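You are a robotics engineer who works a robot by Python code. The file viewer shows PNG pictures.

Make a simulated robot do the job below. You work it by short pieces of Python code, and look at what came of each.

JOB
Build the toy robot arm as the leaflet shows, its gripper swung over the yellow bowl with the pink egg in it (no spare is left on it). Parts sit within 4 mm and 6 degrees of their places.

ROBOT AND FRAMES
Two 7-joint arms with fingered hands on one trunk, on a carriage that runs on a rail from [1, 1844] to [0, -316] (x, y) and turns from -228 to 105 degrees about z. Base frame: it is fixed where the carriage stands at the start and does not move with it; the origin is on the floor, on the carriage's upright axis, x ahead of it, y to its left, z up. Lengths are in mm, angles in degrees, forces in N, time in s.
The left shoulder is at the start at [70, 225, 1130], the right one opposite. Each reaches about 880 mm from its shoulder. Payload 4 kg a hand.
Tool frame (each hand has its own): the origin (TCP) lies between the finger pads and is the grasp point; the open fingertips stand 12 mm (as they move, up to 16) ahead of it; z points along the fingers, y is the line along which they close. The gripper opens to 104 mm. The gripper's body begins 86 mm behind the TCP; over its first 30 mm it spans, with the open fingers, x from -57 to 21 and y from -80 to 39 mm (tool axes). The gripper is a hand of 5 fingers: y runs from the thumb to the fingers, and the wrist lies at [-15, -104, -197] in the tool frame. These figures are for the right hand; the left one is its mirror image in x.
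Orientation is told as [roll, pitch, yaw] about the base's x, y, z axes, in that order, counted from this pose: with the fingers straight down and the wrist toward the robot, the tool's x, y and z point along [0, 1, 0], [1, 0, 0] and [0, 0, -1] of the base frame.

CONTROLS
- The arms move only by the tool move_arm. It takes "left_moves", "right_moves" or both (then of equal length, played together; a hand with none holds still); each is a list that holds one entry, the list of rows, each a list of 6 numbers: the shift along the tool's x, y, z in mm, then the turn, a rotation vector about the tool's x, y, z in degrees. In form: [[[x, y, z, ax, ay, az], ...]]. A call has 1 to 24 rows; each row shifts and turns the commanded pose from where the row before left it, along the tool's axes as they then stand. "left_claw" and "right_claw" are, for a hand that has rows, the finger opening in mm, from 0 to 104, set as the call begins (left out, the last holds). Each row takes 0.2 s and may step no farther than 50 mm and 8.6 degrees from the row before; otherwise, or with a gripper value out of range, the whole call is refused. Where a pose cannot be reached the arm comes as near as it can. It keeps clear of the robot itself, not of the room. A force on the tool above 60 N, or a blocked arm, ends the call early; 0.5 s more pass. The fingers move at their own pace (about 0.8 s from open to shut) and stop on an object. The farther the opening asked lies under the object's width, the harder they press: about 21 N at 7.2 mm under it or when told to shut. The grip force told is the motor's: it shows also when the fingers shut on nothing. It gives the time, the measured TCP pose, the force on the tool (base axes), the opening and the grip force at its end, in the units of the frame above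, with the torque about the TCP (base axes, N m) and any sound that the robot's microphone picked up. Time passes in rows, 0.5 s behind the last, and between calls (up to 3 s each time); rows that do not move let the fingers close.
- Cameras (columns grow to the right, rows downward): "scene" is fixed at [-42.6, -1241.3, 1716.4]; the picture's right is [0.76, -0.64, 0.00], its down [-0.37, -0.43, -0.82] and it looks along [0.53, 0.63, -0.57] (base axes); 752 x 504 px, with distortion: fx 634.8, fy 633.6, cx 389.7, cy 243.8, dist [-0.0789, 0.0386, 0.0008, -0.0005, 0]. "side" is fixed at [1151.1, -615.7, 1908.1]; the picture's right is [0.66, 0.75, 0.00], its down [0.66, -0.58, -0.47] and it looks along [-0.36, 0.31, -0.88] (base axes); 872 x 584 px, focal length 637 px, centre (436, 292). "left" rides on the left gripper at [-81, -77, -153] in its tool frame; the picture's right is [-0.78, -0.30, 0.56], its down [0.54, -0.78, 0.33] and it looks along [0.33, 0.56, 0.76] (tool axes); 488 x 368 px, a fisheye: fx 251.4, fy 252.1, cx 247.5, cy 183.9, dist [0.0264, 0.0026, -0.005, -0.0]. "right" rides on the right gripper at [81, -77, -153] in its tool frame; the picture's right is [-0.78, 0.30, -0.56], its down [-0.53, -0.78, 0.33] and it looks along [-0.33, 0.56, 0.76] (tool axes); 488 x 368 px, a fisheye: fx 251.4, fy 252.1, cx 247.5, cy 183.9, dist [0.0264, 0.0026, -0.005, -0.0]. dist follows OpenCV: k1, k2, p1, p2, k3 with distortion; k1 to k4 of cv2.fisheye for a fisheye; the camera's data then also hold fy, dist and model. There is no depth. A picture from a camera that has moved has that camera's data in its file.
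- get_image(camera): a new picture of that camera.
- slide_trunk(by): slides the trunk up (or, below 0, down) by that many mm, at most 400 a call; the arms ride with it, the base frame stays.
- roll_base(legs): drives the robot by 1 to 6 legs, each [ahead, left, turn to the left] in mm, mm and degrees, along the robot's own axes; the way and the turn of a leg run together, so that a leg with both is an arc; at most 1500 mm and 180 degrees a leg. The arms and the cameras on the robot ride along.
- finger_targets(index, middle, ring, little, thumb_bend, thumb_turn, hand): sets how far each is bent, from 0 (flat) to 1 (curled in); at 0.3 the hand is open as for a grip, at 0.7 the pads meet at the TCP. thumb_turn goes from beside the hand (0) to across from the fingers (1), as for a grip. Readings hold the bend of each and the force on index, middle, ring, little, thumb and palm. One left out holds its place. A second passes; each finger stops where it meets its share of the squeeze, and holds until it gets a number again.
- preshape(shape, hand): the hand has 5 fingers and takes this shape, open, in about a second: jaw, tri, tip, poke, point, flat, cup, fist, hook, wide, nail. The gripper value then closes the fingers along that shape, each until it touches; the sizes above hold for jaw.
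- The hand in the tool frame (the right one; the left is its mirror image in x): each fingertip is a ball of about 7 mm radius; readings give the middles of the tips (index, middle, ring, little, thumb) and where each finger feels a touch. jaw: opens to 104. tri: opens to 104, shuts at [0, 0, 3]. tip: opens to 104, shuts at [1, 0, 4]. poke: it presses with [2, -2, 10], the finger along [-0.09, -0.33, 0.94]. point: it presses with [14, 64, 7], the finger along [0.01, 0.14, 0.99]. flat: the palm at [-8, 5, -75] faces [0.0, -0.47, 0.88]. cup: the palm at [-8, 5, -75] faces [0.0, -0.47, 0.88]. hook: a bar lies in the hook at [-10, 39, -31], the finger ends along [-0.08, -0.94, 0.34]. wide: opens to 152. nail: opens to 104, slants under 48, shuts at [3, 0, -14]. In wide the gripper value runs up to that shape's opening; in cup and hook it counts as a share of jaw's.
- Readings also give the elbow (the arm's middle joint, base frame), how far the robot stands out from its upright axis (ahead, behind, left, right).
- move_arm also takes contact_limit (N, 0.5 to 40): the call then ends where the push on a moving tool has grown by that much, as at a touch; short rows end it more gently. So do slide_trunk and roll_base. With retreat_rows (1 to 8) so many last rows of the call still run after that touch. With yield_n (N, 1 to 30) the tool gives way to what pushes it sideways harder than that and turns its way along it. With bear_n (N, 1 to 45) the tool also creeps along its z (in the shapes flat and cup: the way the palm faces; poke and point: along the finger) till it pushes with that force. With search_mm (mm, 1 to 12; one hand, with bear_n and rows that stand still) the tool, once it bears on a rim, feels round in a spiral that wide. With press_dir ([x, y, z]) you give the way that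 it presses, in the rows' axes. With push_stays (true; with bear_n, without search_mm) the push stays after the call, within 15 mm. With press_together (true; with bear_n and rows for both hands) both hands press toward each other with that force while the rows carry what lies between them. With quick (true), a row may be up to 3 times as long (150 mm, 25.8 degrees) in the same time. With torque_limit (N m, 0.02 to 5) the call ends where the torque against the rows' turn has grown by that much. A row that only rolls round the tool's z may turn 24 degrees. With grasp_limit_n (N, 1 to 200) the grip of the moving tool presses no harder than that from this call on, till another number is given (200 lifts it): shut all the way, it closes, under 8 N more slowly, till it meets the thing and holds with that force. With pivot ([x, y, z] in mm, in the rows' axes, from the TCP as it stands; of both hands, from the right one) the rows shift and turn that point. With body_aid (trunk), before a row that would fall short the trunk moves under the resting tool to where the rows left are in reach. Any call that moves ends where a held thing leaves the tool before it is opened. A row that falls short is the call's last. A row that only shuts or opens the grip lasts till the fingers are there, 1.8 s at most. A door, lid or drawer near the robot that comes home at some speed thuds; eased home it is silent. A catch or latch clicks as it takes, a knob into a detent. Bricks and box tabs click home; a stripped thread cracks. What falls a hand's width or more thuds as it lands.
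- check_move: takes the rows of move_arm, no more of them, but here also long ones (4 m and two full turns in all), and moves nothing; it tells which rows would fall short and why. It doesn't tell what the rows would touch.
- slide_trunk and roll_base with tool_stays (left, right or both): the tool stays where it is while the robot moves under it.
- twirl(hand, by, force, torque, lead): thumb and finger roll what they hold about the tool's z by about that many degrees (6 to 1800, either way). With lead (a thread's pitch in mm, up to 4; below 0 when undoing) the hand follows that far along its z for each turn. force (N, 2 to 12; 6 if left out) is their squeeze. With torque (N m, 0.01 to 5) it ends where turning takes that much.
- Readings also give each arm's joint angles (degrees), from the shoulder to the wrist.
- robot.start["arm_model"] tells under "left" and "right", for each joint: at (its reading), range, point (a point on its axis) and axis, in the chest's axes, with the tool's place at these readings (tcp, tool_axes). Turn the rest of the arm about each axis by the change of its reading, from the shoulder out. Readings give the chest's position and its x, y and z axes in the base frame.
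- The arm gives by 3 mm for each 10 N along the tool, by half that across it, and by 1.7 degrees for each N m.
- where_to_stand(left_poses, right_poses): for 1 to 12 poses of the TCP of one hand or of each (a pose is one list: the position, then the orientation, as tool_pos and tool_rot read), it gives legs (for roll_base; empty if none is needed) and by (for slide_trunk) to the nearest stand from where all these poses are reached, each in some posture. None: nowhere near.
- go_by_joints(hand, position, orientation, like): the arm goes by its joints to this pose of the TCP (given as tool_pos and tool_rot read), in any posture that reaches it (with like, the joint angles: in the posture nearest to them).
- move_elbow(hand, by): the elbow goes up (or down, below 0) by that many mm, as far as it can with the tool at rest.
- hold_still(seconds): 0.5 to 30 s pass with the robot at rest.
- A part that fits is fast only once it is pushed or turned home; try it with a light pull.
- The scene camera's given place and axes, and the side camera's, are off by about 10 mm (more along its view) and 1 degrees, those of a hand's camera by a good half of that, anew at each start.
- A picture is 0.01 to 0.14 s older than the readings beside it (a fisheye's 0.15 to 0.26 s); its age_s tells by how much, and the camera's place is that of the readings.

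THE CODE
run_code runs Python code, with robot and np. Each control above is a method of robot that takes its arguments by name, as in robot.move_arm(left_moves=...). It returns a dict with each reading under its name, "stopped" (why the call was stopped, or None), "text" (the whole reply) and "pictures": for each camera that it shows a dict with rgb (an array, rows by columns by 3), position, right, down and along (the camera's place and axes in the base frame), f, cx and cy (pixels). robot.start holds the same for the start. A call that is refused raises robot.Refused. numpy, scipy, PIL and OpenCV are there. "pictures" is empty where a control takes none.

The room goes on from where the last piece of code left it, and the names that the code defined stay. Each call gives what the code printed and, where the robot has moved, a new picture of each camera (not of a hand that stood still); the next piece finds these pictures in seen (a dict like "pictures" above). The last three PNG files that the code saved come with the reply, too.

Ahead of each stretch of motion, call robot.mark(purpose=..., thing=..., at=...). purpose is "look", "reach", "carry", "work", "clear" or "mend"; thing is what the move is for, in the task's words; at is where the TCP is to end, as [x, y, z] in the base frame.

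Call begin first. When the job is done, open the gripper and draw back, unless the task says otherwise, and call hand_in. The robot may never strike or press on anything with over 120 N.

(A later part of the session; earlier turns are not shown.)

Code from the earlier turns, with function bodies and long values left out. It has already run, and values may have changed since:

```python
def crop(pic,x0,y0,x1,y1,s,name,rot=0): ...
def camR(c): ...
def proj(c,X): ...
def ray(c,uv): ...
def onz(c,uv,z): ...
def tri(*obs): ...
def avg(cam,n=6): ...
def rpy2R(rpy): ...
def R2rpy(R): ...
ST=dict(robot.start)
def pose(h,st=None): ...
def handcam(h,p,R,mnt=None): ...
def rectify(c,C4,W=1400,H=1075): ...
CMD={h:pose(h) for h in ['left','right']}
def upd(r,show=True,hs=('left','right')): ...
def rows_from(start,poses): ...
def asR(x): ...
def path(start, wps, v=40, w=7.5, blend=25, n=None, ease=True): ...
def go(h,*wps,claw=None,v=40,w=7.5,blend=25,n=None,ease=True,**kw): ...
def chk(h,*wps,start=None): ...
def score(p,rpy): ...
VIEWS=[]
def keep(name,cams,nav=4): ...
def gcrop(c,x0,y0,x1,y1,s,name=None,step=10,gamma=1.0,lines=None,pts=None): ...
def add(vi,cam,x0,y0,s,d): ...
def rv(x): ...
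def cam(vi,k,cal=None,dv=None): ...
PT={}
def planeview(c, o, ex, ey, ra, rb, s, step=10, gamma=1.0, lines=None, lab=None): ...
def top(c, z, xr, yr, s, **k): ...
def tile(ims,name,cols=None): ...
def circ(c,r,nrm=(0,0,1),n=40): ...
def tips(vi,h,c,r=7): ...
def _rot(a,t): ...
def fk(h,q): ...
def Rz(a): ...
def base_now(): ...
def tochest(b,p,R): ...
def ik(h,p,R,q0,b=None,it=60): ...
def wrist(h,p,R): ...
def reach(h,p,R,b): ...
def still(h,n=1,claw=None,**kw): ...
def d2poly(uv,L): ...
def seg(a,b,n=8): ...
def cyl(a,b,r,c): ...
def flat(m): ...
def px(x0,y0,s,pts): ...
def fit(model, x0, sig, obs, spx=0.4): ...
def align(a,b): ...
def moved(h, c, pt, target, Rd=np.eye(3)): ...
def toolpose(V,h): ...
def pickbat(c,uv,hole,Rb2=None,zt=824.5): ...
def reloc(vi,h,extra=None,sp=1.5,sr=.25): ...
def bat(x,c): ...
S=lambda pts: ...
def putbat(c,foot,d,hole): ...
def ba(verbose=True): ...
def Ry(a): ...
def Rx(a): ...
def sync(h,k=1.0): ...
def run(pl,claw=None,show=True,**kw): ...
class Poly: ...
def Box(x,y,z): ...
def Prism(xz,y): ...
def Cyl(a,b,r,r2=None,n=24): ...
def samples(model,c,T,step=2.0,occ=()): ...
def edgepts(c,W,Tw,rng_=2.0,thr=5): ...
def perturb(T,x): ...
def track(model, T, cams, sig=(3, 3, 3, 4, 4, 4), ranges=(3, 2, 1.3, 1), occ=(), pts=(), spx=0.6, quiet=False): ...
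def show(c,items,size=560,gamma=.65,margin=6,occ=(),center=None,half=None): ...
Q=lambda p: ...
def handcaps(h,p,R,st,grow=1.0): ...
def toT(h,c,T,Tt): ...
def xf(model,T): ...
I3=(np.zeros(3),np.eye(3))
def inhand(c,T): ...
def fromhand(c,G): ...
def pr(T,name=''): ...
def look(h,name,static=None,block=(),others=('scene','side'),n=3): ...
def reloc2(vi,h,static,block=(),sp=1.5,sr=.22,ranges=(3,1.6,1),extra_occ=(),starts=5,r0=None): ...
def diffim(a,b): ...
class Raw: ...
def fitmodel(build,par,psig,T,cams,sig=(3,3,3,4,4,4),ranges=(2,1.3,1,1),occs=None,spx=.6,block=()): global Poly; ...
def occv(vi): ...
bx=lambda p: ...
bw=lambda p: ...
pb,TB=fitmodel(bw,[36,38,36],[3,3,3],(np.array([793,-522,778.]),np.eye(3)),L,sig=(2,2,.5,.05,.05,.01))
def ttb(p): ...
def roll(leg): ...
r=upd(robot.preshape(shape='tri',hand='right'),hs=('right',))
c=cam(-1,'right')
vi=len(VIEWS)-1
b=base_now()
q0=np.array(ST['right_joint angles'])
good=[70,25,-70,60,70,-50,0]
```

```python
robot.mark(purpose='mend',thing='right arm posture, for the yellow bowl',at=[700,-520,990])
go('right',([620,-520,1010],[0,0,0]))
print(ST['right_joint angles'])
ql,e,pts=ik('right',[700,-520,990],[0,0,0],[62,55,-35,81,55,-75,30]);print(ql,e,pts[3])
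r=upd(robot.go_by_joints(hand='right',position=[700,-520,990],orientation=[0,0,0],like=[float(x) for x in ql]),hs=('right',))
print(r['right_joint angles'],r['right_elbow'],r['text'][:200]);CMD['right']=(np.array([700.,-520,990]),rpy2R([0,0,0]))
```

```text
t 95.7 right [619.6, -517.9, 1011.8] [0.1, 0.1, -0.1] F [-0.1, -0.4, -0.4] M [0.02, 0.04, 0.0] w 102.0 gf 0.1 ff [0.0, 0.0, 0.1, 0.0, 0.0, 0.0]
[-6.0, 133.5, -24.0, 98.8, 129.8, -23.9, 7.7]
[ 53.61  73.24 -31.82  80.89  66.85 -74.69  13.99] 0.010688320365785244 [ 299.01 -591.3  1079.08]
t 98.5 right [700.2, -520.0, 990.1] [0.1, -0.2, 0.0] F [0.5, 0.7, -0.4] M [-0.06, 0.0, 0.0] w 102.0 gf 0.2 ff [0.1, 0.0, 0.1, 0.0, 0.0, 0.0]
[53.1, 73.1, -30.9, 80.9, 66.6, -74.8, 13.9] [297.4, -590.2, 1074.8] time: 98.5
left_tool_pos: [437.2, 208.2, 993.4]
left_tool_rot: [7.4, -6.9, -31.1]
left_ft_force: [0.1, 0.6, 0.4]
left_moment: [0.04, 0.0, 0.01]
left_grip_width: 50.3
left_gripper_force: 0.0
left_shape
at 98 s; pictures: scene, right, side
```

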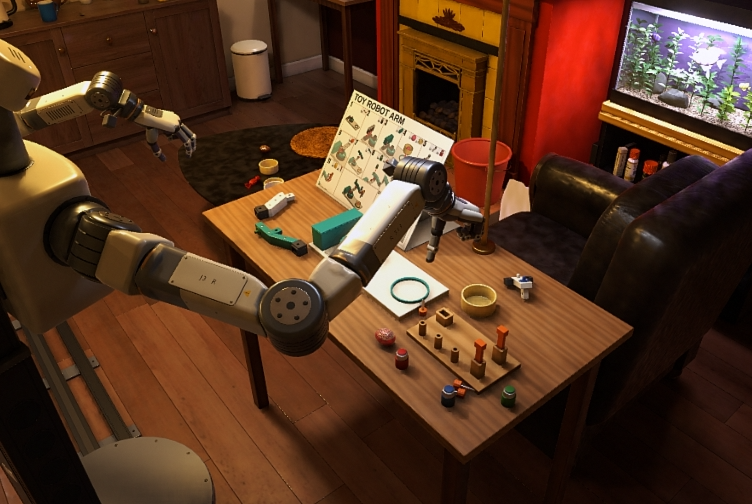

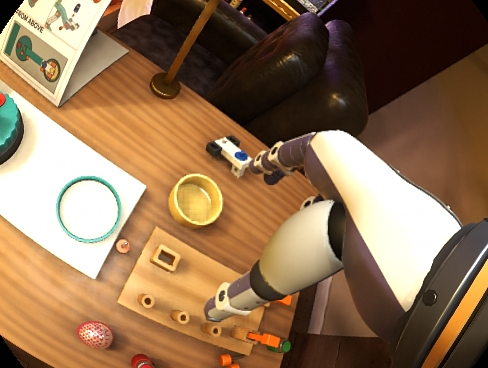

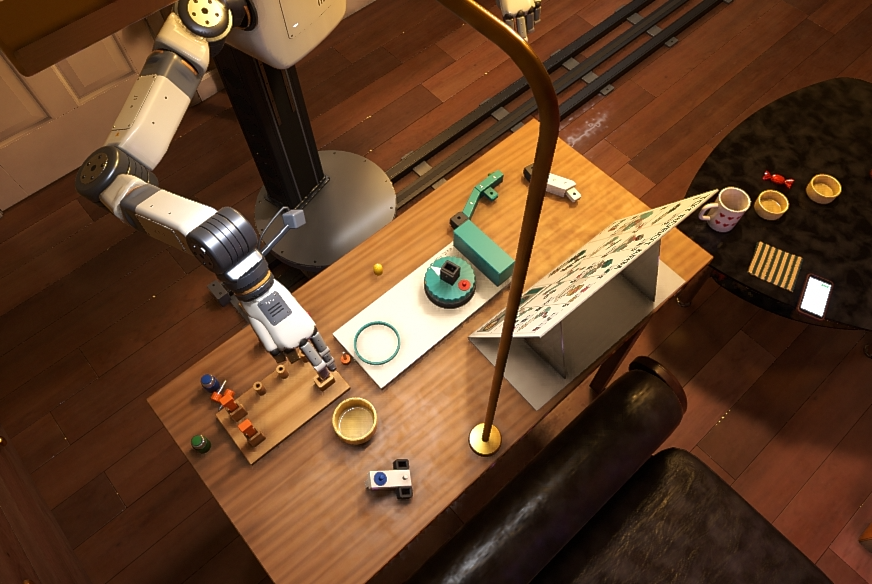

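```python
V=keep('right high',['right']);VR1=len(VIEWS)-1;c=cam(-1,'right')
gcrop(c,0,60,300,368,4,'a.png',gamma=1,step=20,pts=[PT[k] for k in['pNR','pFR','ring','T1','T2','T3','tFL','tNL','wBlue','wPeg','lBR','egg']])
robot.mark(purpose='reach',thing='yellow bowl',at=[794,-522,803])
Rr=rpy2R([0,0,0]);p=np.array([794,-522,803.])
go('right',(p+[0,0,70],Rr),(p,Rr),v=30,blend=25,claw=102)
print(ST['right_joint angles'])
r=still('right',4,claw=65,grasp_limit_n=14);print(r['right_fingertips'],r.get('right_touch'))
```

```text
t 100.7 right [793.2, -521.8, 806.5] [0.1, -0.3, 0.0] F [0.3, -1.0, -0.3] M [-0.04, 0.02, 0.03] w 95.5 gf 0.1 ff [0.0, 0.1, 0.1, 0.0, 0.0, 0.0]
[52.4, 51.6, -34.1, 46.3, 59.0, -53.8, -2.9]
t 102.9 right [793.1, -522.2, 806.4] [0.1, -0.2, 0.0] F [0.3, -0.4, 0.5] M [-0.03, 0.02, -0.03] w 67.9 gf 9.2 ff [5.9, 5.2, 0.0, 0.0, 11.2, 0.0]
[[8.6, 43.5, 4.1], [-8.8, 43.4, 3.6], [-24.6, -7.0, -64.3], [-36.5, -5.2, -68.9], [0.2, -40.7, 2.6]] [[7.6, 39.2, 3.2], [-7.9, 38.0, 3.6], None, None, [1.3, -35.8, 3.3]]
at 103 s; pictures: scene, right, side, a.png
```

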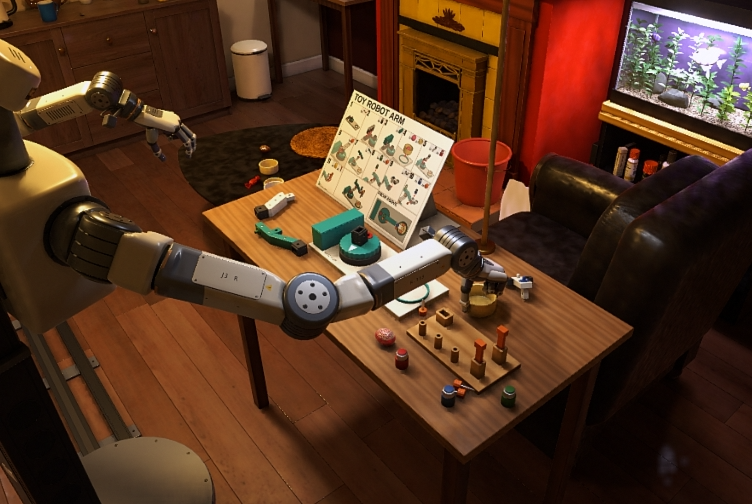

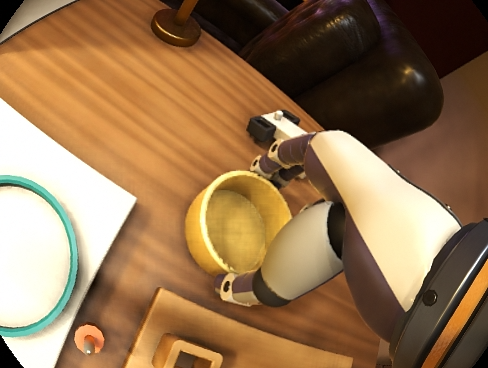

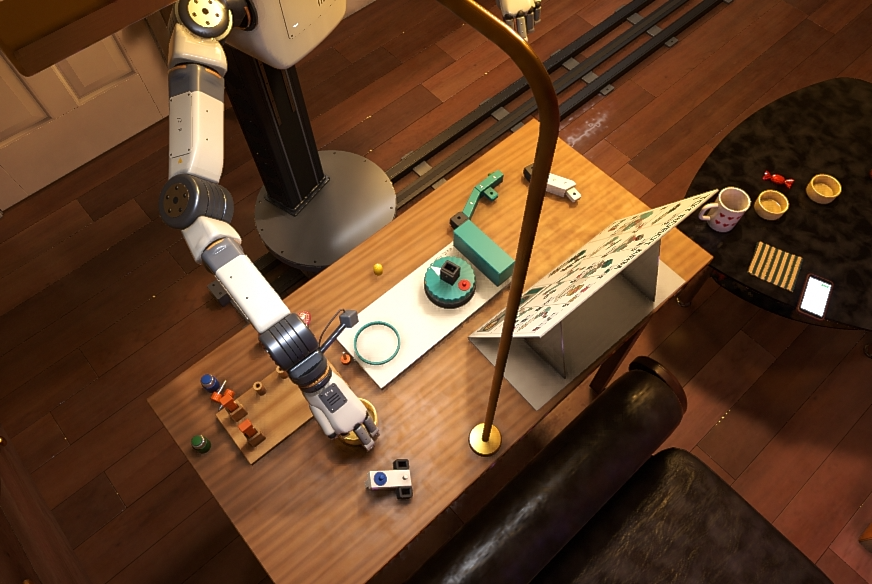

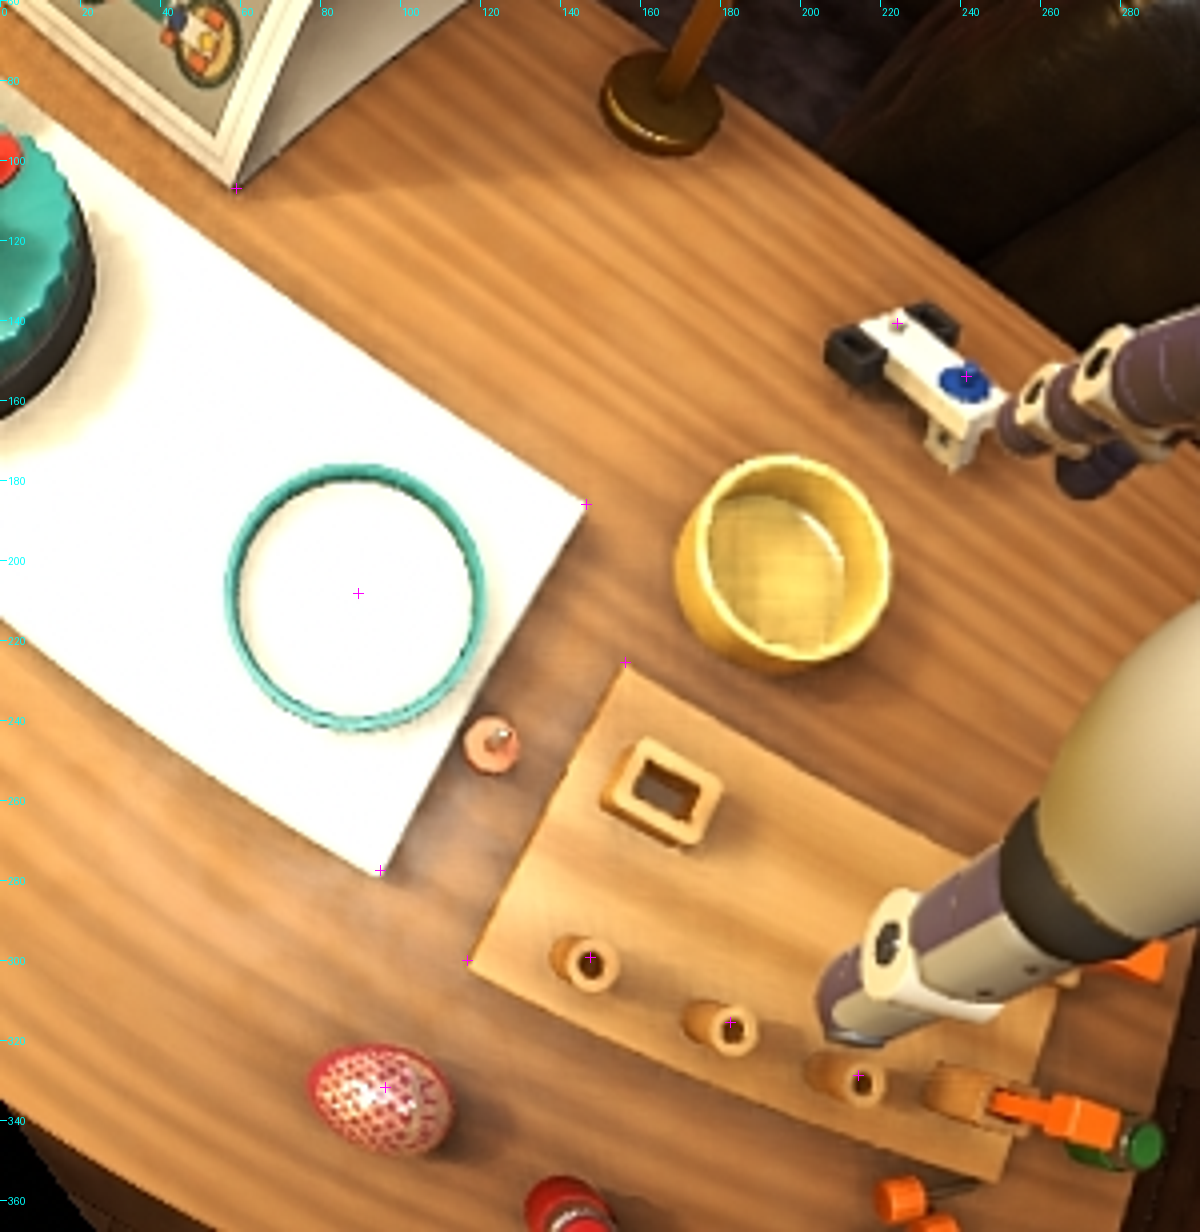

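```python
add(VR1,'right',0,60,4,dict(pFR=(589,507),pNR=(379,877),ring=(354,597),T1=(591,964),T2=(733,1029),T3=(862,1083),tFL=(625,664),tNL=(470,967),lBR=(235,186),egg=(381,1098),wPeg=(897,323),tNR=(1000,1181)))
V=keep('bowl gripped',['right']);vi=len(VIEWS)-1
add(vi,'right',0,0,1,dict(pFR=(137.5,199.5),tFL=(159.5,287.5),tFR=(353.5,357.5)))
robot.mark(purpose='carry',thing='yellow bowl',at=[700,-396,822])
q=np.array([699.5,-395.7,835])
go('right',(p+[0,0,60],Rr),(q+[0,0,28],Rr),(q,Rr),v=28,blend=16)
V=keep('bowl over ring',['right','scene','side']);vi=len(VIEWS)-1
ba(['ring','T1','T2','T3','egg','mR','mG','mB','F1','F2','pNR','pFR'])
c=cam(vi,'right');cams=[c,cam(vi,'scene'),cam(vi,'side')];occ=handcaps('right',c['tp'],c['tR'],ST)
Tb=track(bw(pb),(c['tp']+[1,0,-28],np.eye(3)),cams,occ=occ,sig=(2,2,2,2,2,.01));pr(Tb,'bowl')
tile([show(k,[(bw(pb),Tb),([Cyl([*PT['ring'][:2],794],[*PT['ring'][:2],798.5],44.5,None,32)],I3,(255,0,0))],size=520,occ=occ,gamma=1) for k in cams],'a.png')
```

```text
t 105.5 right [700.5, -394.1, 835.0] [0.1, -0.2, 0.0] F [-0.5, 0.2, -1.2] M [0.0, -0.01, 0.0] w 69.4 gf 12.7 ff [7.5, 6.6, 0.1, 0.1, 13.8, 0.0]
scene [6.35 2.55 1.79 0.53 1.08 0.22] +- [3.48 2.79 3.55 0.11 0.12 0.11]
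side [ -2.92 -11.07   8.51   0.11   0.29  -0.81] +- [2.96 2.58 2.7  0.12 0.12 0.11]
left [ 2.55  0.26  0.28 -0.05  0.26 -0.01] +- [0.73 0.71 1.52 0.11 0.1  0.1 ]
right [-5.52  1.56  2.5  -0.66  0.16 -0.2 ] +- [1.33 1.29 1.68 0.18 0.18 0.16]
(0, 'scene') rms 0.55  [('cNL', [-0.1, 1.2]), ('gS', [-1.1, -0.5])]
(0, 'side') rms 0.47  []
(0, 'left') rms 0.36 [-0.2   0.72 -1.71 -0.02  0.12  0.06] []
(1, 'left') rms 0.66 [1.29 0.   0.46 0.15 0.84 0.15] [('cNR', [0.1, -1.6]), ('hNL', [1.2, -0.3])]
(0, 'right') rms 0.43 [-0.24 -0.62  1.27 -0.35  0.07  0.15] [('g2', [-1.3, -0.2])]
(2, 'left') rms 0.78 [ 0.23 -0.17 -2.07 -0.06  0.1   0.01] [('hNR', [-0.3, -2.0]), ('hFL', [0.2, 1.4])]
(3, 'left') rms 0.59 [-0.1   0.98 -0.84  0.09  0.06  0.1 ] [('cNR', [1.3, 0.4]), ('tNL', [-0.9, -1.0])]
(4, 'left') rms 0.40 [-0.98 -0.94  1.29 -0.05  0.06 -0.08] []
(7, 'left') rms 0.50 [-1.14 -0.35  0.43 -0.01  0.1  -0.  ] []
(10, 'left') rms 0.32 [-0.47  1.01 -0.45  0.06 -0.15  0.14] []
(11, 'left') rms 0.42 [ 0.28 -0.06 -0.17  0.02 -0.21  0.1 ] []
(12, 'left') rms 0.26 [ 0.07  0.17 -0.09 -0.04  0.1  -0.02] []
(13, 'left') rms 0.56 [ 0.63 -0.7   0.98 -0.36  0.06 -0.13] []
(14, 'left') rms 0.26 [ 0.36  2.25  0.76 -0.39 -0.21 -0.12] []
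(15, 'left') rms 0.53 [-0.17  0.55  0.31 -0.12  0.05 -0.05] []
(16, 'left') rms 0.39 [ 0.59 -0.08  1.95  0.03 -0.07 -0.15] []
(5, 'left') rms 0.36 [-0.11 -0.46  3.15  0.15 -0.15 -0.09] []
(17, 'left') rms 0.35 [ 0.17 -0.27 -0.72  0.16  0.01 -0.12] []
(18, 'left') rms 0.21 [ 0.55 -0.65 -0.49  0.09 -0.02 -0.27] []
(21, 'left') rms 0.48 [-1.44 -0.71 -2.39 -0.36  0.26  0.64] []
(23, 'right') rms 0.35 [ 0.67  0.53  0.64  0.15 -0.08  0.02] []
(24, 'right') rms 0.44 [-0.14 -0.21 -1.21 -0.04 -0.03  0.03] []
(25, 'right') rms 0.51 [-0.07 -0.2  -1.02  0.36 -0.04 -0.16] []
pNR [ 626.32 -445.72  794.8 ] [1.   0.99 1.57]
pFR [ 775.57 -446.43  794.81] [1.05 0.99 1.59]
T1 [ 632.49 -513.75  822.5 ] [1.11 1.06 1.62]
T2 [ 631.68 -564.07  822.44] [1.18 1.13 1.62]
T3 [ 630.47 -614.    822.49] [1.25 1.23 1.63]
mR [ 548.37 -546.83  816.31] [1.18 1.17 1.65]
mB [ 552.93 -677.51  816.17] [1.38 1.37 1.67]
mG [ 640.14 -750.81  816.24] [1.54 1.5  1.68]
F1 [ 640.67 -668.93  876.64] [1.48 1.39 1.74]
F2 [ 699.84 -669.48  876.8 ] [1.43 1.37 1.75]
ring [ 700.27 -394.77  798.58] [0.95 0.93 1.6 ]
egg [ 563.28 -475.59  796.06] [1.06 1.02 1.63]
track [-1.87  0.09  1.14 -1.07  3.82  0.  ] +- [0.36 0.28 0.35 0.36 0.32 0.01] n [84, 38, 26] median px 0.25
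bowl [ 699.21 -394.84  807.79] [-1.07  3.82 -0.04]
at 105 s; pictures: scene, right, side, a.png
```

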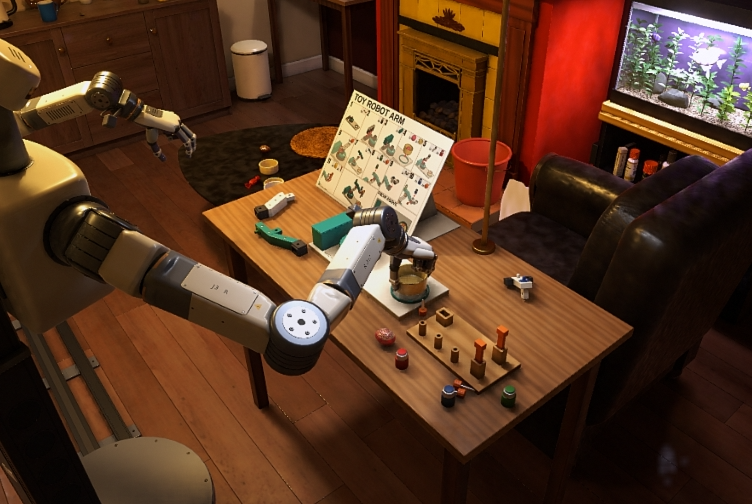

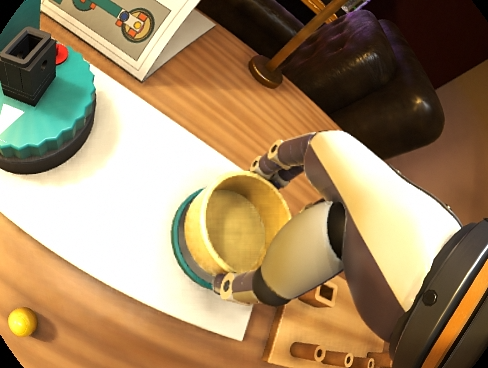

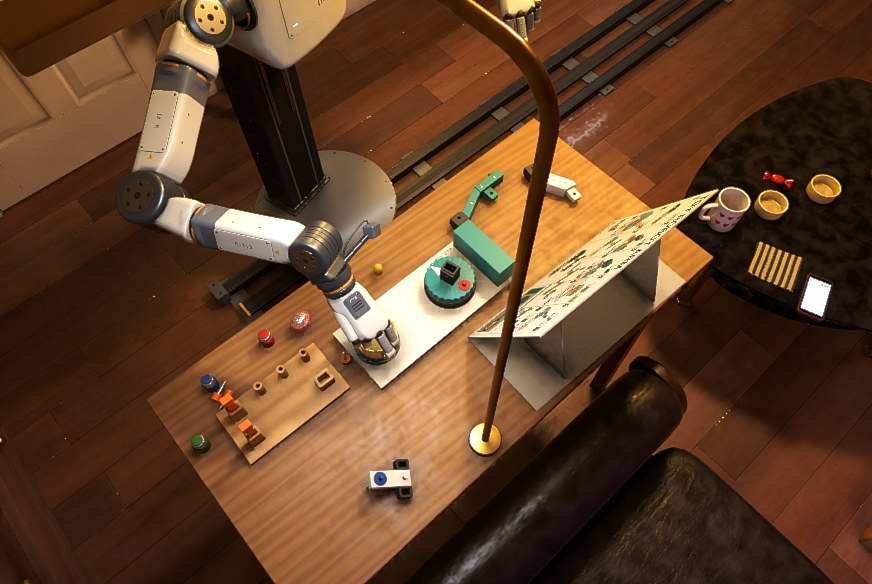

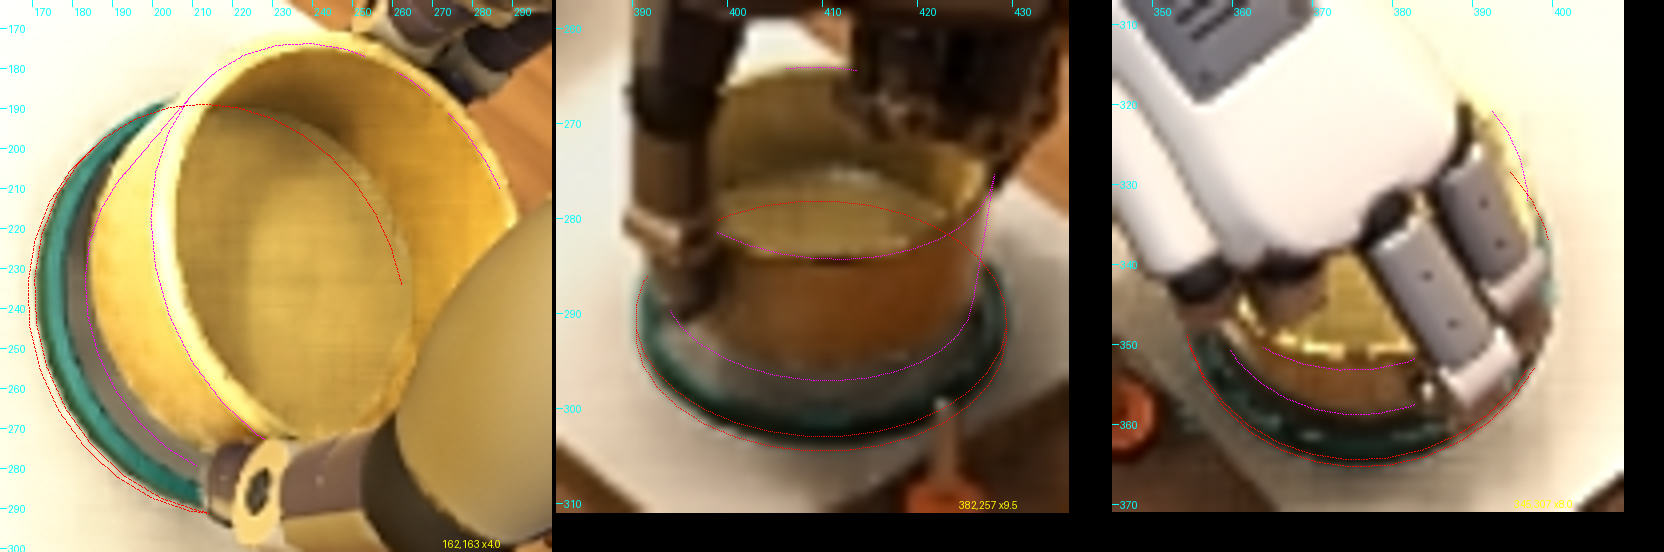

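```python
p1,R1=moved('right',c,Tb[0],[700.2,-395.0,803],Ry(-2))
r=run({'right':[(p1,R1)]+[(p1-[0,0,z],R1) for z in(4,8,11,14)]},contact_limit=3)
print('bottom about',CMD['right'][0][2]-p1[2]+803)
robot.mark(purpose='clear',thing='yellow bowl',at=[700,-395,865])
still('right',2,claw=98,show=False)
robot.mark(purpose='reach',thing='pink egg',at=[563,-476,797])
p,R=CMD['right'];Re=rpy2R([0,0,22])
go('right',(p+[0,0,45],R),v=22,show=False)
go('right',([630,-440,872],rpy2R([0,0,11])),([563.3,-475.6,850],Re),claw=56,v=32)
V=keep('egg above',['right','scene','side']);vi=len(VIEWS)-1;c=cam(vi,'right');print(ST['right_joint angles'])
Tb=track(bw(pb),(np.array([700.2,-395,795]),np.eye(3)),[c,cam(vi,'scene'),cam(vi,'side')],sig=(2,2,2,1,1,.01));pr(Tb,'bowl')
gcrop(c,0,0,488,368,3,'a.png',gamma=.9,step=0,pts=[PT[k] for k in['pNR','pFR','T1','T2','T3','tFL','tNL','egg','mR','mB','yel']])
```

```text
STOPPED: stopped in row 5 (right hand): the force on the tool changed by as much as was asked; the commanded pose now lies on the row's line, as far along as the tool got
t 107.0 right [700.5, -394.4, 822.3] [0.3, -1.9, 0.0] F [0.7, 0.6, -0.6] M [-0.01, 0.03, 0.03] w 70.1 gf 8.8 ff [5.2, 4.6, 0.1, 0.1, 9.0, 0.0]
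bottom about 795.0737938366053
t 111.4 right [566.2, -475.9, 851.7] [-0.4, -0.2, 22.0] F [0.3, 0.0, 1.2] M [0.01, -0.02, 0.01] w 55.3 gf 0.0 ff [0.0, 0.0, 0.1, 0.0, 0.0, 0.1]
[16.5, 102.8, -41.9, 107.5, 91.3, -25.6, 5.1]
track [ 0.95 -1.36 -1.01 -3.28  0.75 -0.  ] +- [0.27 0.27 0.2  0.43 0.29 0.01] n [111, 64, 80] median px 0.36
bowl [ 701.15 -396.36  793.99] [-3.28  0.75 -0.02]
at 111 s; pictures: scene, right, side, a.png
```

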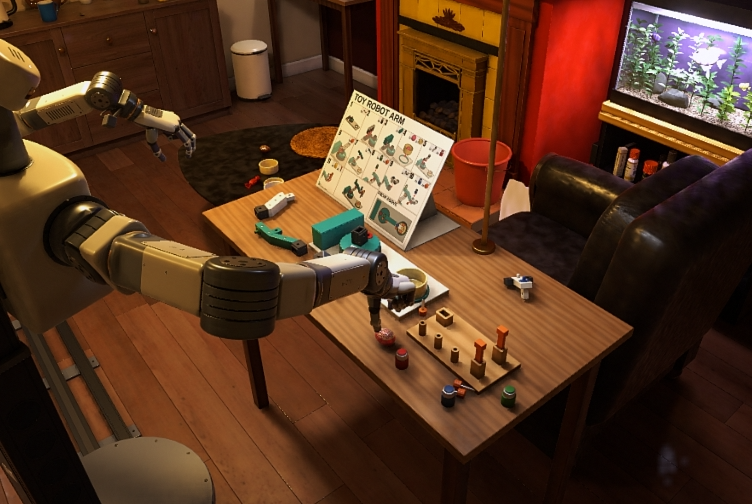

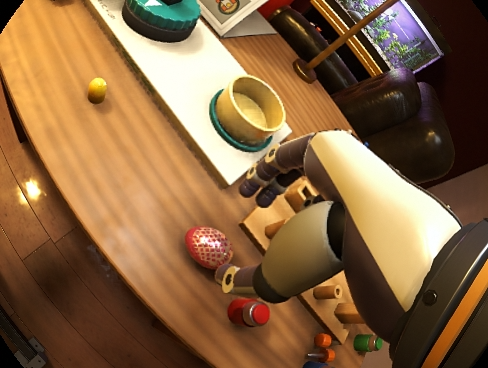

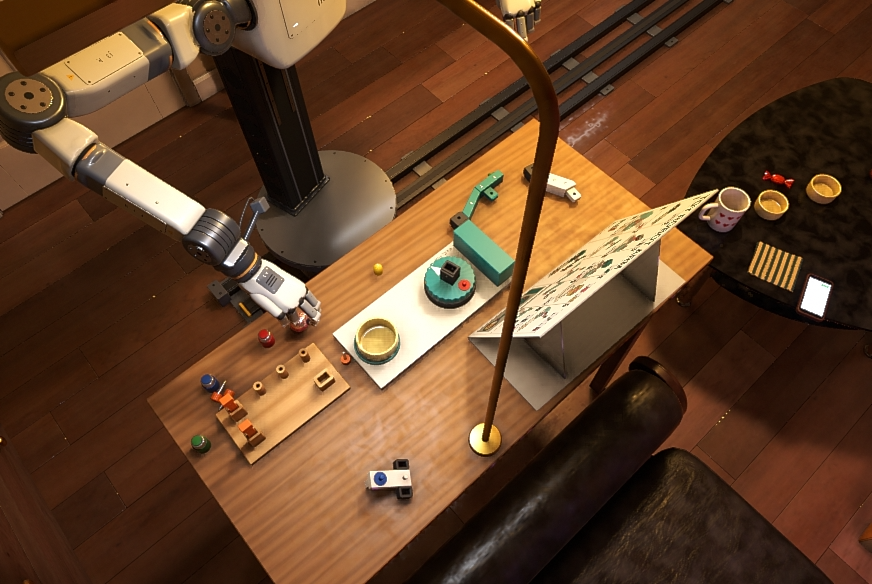

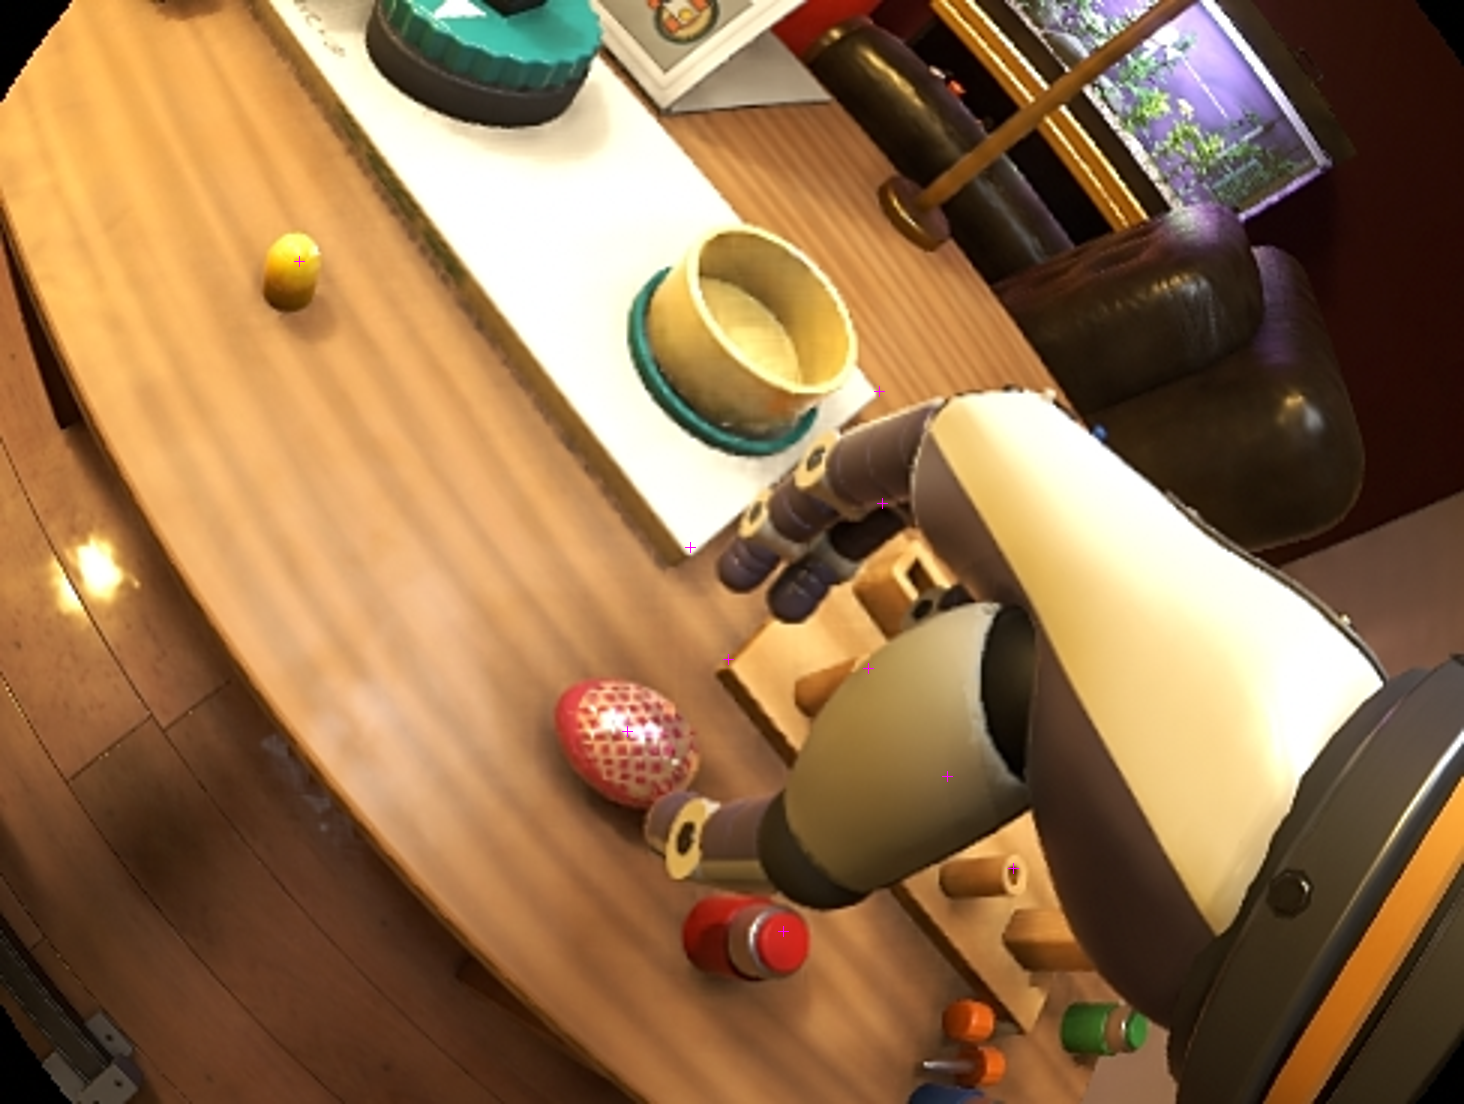

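```python
add(vi,'right',0,0,3,dict(pNR=(690,555),pFR=(879,396),tNL=(724,668),T3=(1014,875),mR=(783,943),mG=(1134,1031),egg=(628,743),lBR=(666,111),tNR=(1032,1032)))
c=reloc(vi,'right');X=onz(c,np.array([628,743])/3,796);e1=onz(c,np.array([560,705])/3,796);e2=onz(c,np.array([697,780])/3,796)
print(X,np.degrees(np.arctan2(*(e1-e2)[1::-1])),np.linalg.norm(e1-e2),c['tp']-CMD['right'][0])
CMD['right']=(c['tp'].copy(),CMD['right'][1])
p=np.array([X[0],X[1],797.]);Re=rpy2R([0,0,22])
go('right',(p,Re),v=22)
r=still('right',4,claw=20,grasp_limit_n=7);print(r['right_fingertips'],r.get('right_touch'),r['right_joint angles'])
```

```text
reloc [ 2.53  2.32 -0.09 -0.19  0.02 -0.19] res px [-0.1  0.2  0.  -0.1  1.4  0.  -0.2  0.3  0.1 -0.4  1.2 -0.2 -0.3 -0.3 -0.2  0.1 -1.5  0.4]
[ 563.31 -476.    796.  ] 111.99694532003582 49.91838722770414 [5.03 1.99 1.17]
t 112.6 right [557.6, -478.9, 796.2] [-0.2, -0.1, 21.9] F [-1.3, 0.2, -0.1] M [0.03, -0.01, -0.03] w 55.6 gf 0.1 ff [0.0, 0.0, 0.0, 0.1, 0.0, 0.0]
t 114.2 right [557.7, -479.0, 796.7] [-0.2, -0.1, 21.9] F [-0.2, 0.2, 0.0] M [0.0, -0.01, 0.02] w 28.7 gf 6.9 ff [3.1, 3.0, 0.1, 0.1, 5.9, 0.0]
[[8.4, 20.0, 3.8], [-9.2, 20.0, 3.7], [-24.8, -6.5, -61.9], [-36.3, -7.2, -67.7], [0.0, -23.2, 1.7]] [[6.7, 15.3, 2.9], [-6.7, 16.4, 3.4], None, None, [-0.9, -16.6, 2.6]] [13.4, 98.4, -45.6, 105.2, 83.3, -20.1, 8.9]
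at 114 s; pictures: scene, right, side
```

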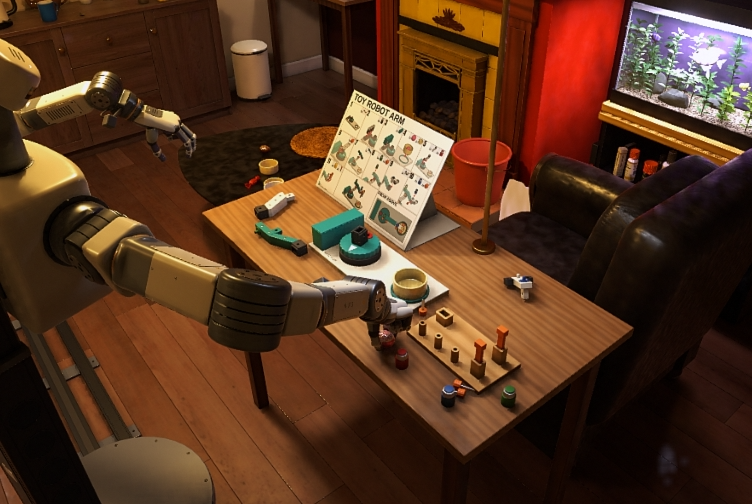

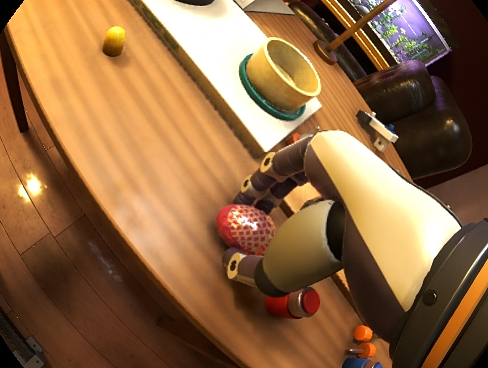

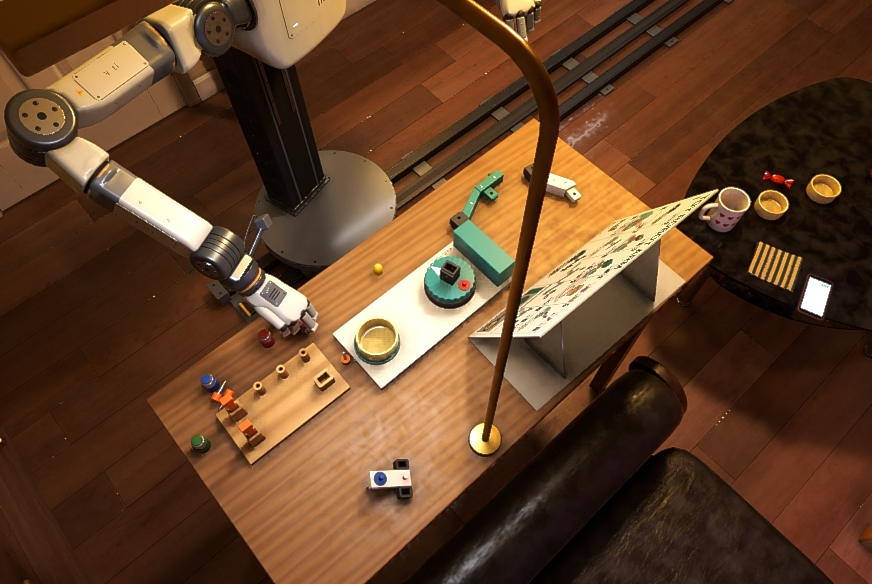

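```python
robot.mark(purpose='carry',thing='pink egg',at=[700,-395,826])
go('right',(p+[0,0,70],Re),v=25)
r=upd(robot.move_elbow(hand='right',by=-150),hs=('right',));print(r['right_joint angles'],r['right_elbow'])
Re2=rpy2R([0,0,30])
go('right',([700.5,-395,875],Re2),([700.5,-395,858],Re2),v=28,blend=10);print(ST['right_joint angles'],ST['right_elbow'])
V=keep('egg over bowl',['right','scene','side']);vi=len(VIEWS)-1;c=cam(vi,'right')
gcrop(c,130,130,350,350,5,'a.png',gamma=.9,step=20,lines=[circ([700.5,-395,831.5],39.8),circ([700.5,-395,798.5],44)],pts=[PT['pNR']])
```

```text
t 115.6 right [558.7, -479.2, 865.6] [0.2, 0.1, 21.8] F [0.0, 0.5, 0.0] M [0.01, -0.01, 0.0] w 28.7 gf 7.1 ff [3.0, 2.9, 0.0, 0.1, 5.9, 0.0]
t 119.2 right [558.6, -479.1, 865.4] [0.2, 0.1, 22.0] F [0.2, -0.1, 0.0] M [-0.02, 0.0, -0.01] w 27.5 gf 6.8 ff [2.7, 3.1, 0.0, 0.0, 5.8, 0.1]
[134.8, 105.5, -136.8, 108.4, 78.8, -53.7, 0.1] [164.4, -634.0, 1064.9]
t 121.2 right [695.4, -395.0, 855.5] [0.2, -0.1, 29.9] F [0.2, -1.0, -0.3] M [0.0, -0.01, -0.02] w 26.8 gf 7.0 ff [3.0, 2.7, 0.1, 0.1, 5.8, 0.0]
[105.1, 70.1, -123.3, 83.8, 102.2, -34.7, -7.3] [326.7, -575.5, 1150.2]
at 121 s; pictures: scene, right, side, a.png
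```

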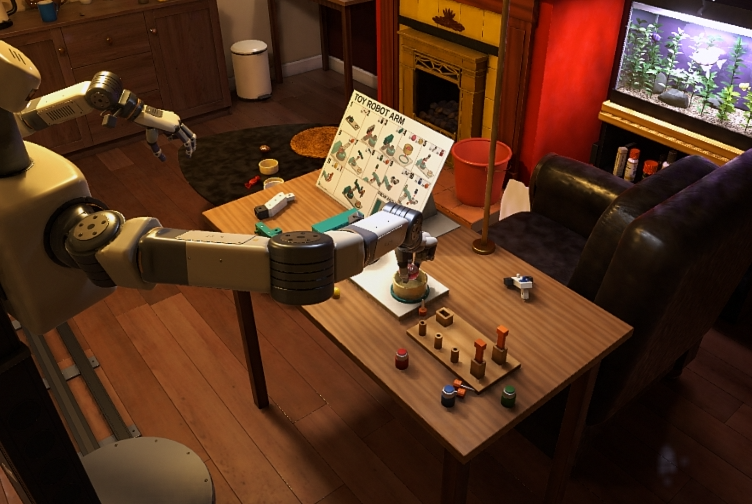

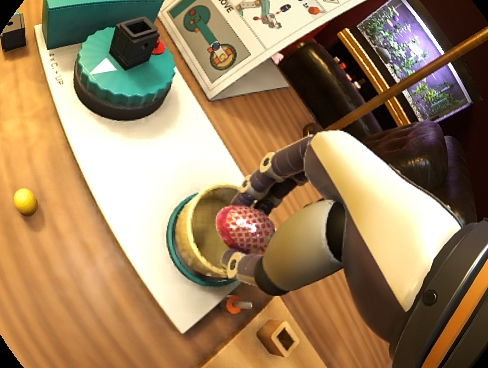

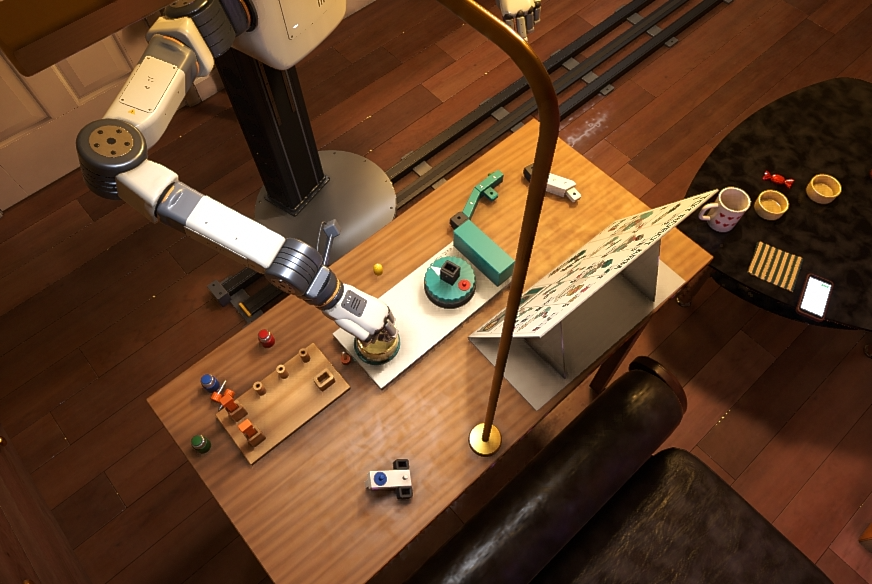

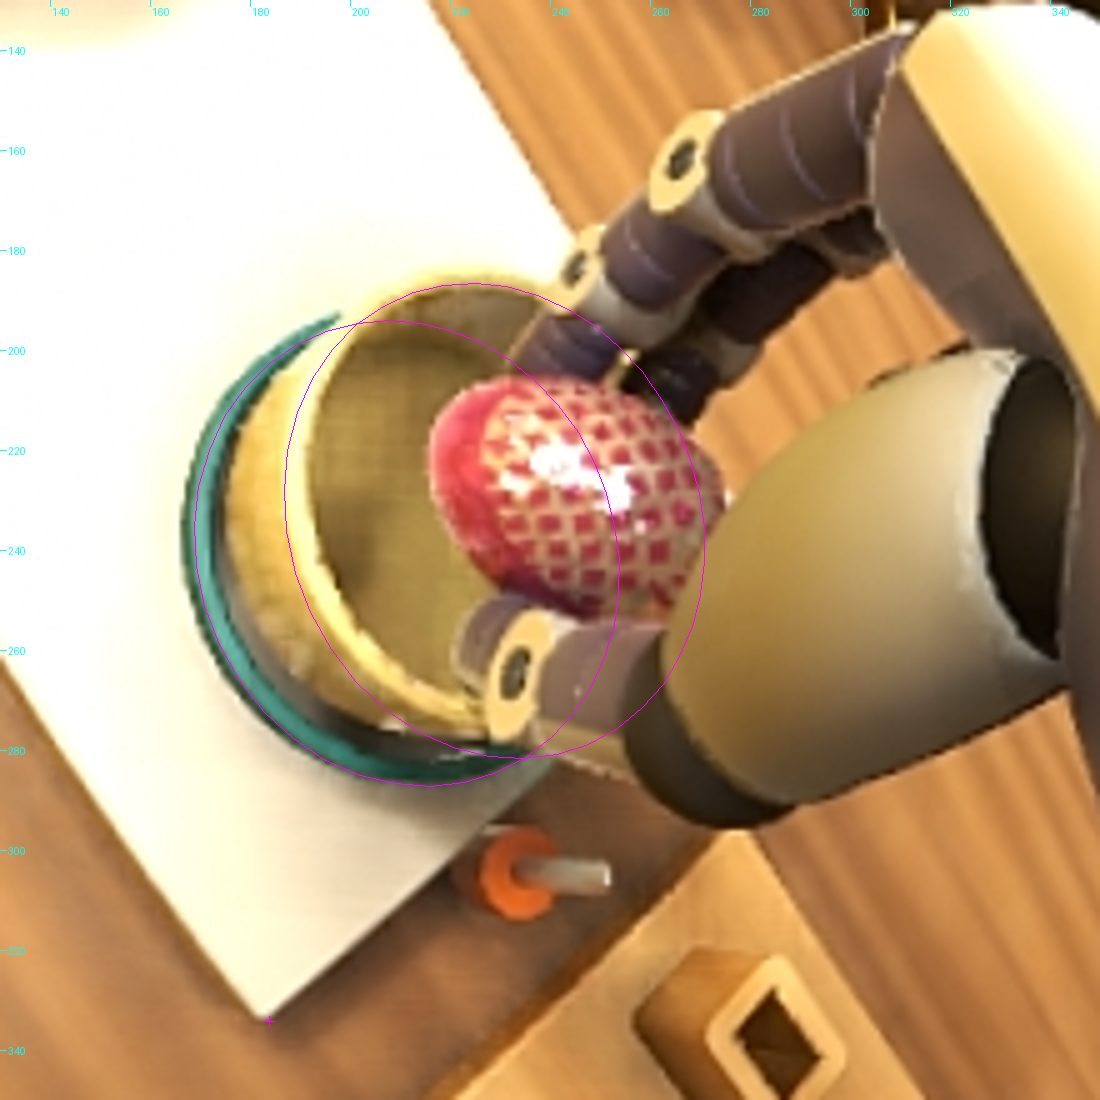

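```python
add(vi,'right',130,130,5,dict(pNR=(262,1020),tFL=(737,829)))
add(vi,'right',0,0,1,dict(pNL=(34,26),lBR=(209,100)))
c=reloc(vi,'right');print(c['tp']);CMD['right']=(c['tp'].copy(),CMD['right'][1]);R=CMD['right'][1]
q=np.array([700.5,-395,0])+R@[0,1.5,0]
go('right',([q[0],q[1],838],R),v=12)
r=run({'right':[(np.array([q[0],q[1],z]),R) for z in(833,828,823,819,816)]},contact_limit=2)
print(r.get('right_touch'),CMD['right'][0])
```

```text
reloc [ 0.96 -0.89  0.08 -0.04 -0.15  0.14] res px [-0.3  0.3  0.  -1.6 -0.4  0.   1.1  0.5]
[ 696.17 -396.35  855.34]
t 122.1 right [700.8, -395.9, 838.1] [0.2, -0.1, 29.9] F [0.4, 0.6, -0.5] M [0.02, -0.03, -0.01] w 26.8 gf 6.8 ff [3.0, 2.7, 0.0, 0.0, 5.9, 0.0]
STOPPED: stopped in row 3 (right hand): the force on the tool changed by as much as was asked; the commanded pose now lies on the row's line, as far along as the tool got
t 123.1 right [701.1, -394.5, 836.3] [0.0, -0.5, 29.8] F [0.2, 0.4, -0.8] M [-0.01, -0.01, 0.02] w 27.0 gf 6.5 ff [2.8, 3.9, 0.1, 0.0, 6.1, 0.1]
[[8.0, 14.4, 3.2], [-6.4, 16.9, 1.6], None, None, [0.2, -17.9, 1.4]] [ 701.8  -394.25  836.3 ]
at 123 s; pictures: scene, right, side
```

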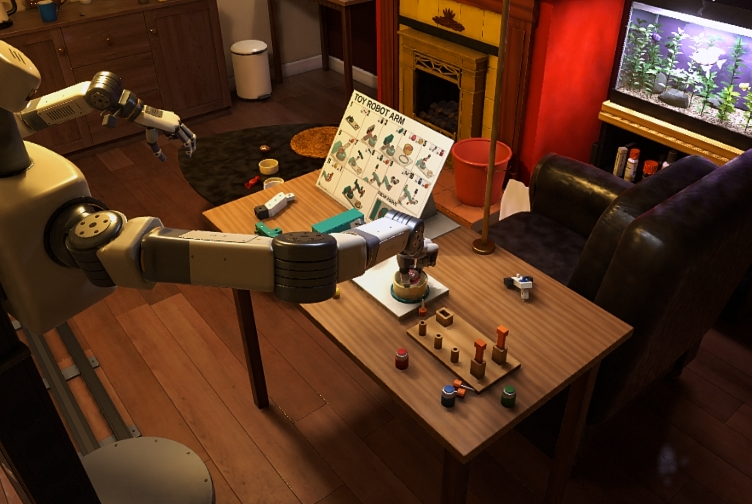

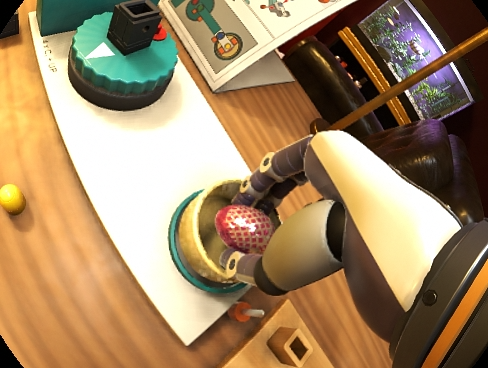

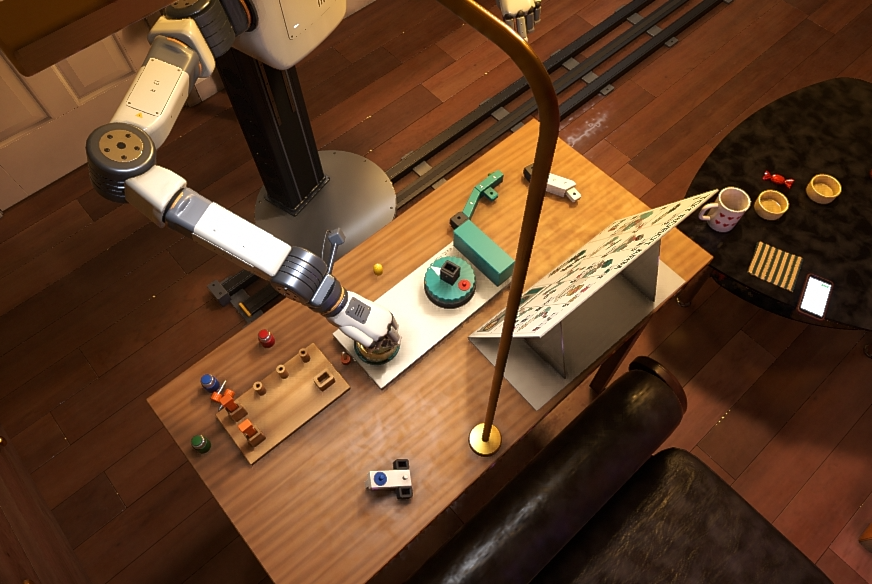

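```python
p,R=CMD['right'];q=p-R@[0,4.5,0]
r=run({'right':[(q,R)]+[(q-[0,0,z],R) for z in(3,6,9,12,15)]},contact_limit=2)
print(CMD['right'][0])
robot.mark(purpose='clear',thing='pink egg',at=[698,-396,880])
p,R=CMD['right']
r=run({'right':[(p+[0,0,1],R)]*3},{'right':35});print(r['right_fingertips'])
r=go('right',(p+[0,0,55],R),v=18)
V=keep('egg in',['right','scene','side']);cams=[cam(-1,k) for k in('right','scene','side')]
Tb=track(bw(pb),(np.array([700.2,-395,795]),np.eye(3)),cams[1:],sig=(2,2,.5,.3,.3,.01),occ=occv(len(VIEWS)-1));pr(Tb,'bowl')
tile([show(k,[(bw(pb),Tb)],size=450,gamma=.9,margin=12) for k in cams],'a.png')
```

```text
STOPPED: stopped in row 4 (right hand): the force on the tool changed by as much as was asked; the commanded pose now lies on the row's line, as far along as the tool got
t 124.4 right [697.0, -396.5, 836.5] [0.0, -0.3, 29.7] F [-0.7, -0.2, 0.7] M [0.01, 0.0, -0.01] w 27.0 gf 7.0 ff [2.9, 4.1, 0.0, 0.0, 6.7, 0.1]
[ 697.9 -396.5  836.3]
t 125.4 right [697.9, -397.6, 835.8] [0.0, -0.3, 29.7] F [-0.2, 0.7, 1.2] M [0.04, -0.05, -0.03] w 33.3 gf 0.1 ff [0.1, 1.6, 0.0, 0.0, 1.8, 0.0]
[[8.7, 22.8, 4.2], [-8.6, 21.5, 4.2], [-24.8, -3.5, -65.7], [-37.7, -5.4, -69.8], [1.2, -25.5, 3.3]]
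t 126.8 right [696.7, -396.3, 890.5] [0.0, -0.3, 29.7] F [-0.1, 0.5, 0.4] M [-0.01, 0.03, -0.01] w 35.0 gf 0.1 ff [0.0, 0.0, 0.0, 0.0, 0.1, 0.0]
track [-2.57 -1.11 -0.52 -1.66  0.1  -0.  ] +- [0.29 0.45 0.43 0.66 0.3  0.01] n [68, 73] median px 0.30
bowl [ 697.63 -396.11  794.48] [-1.66  0.1  -0.  ]
at 127 s; pictures: scene, right, side, a.png
```

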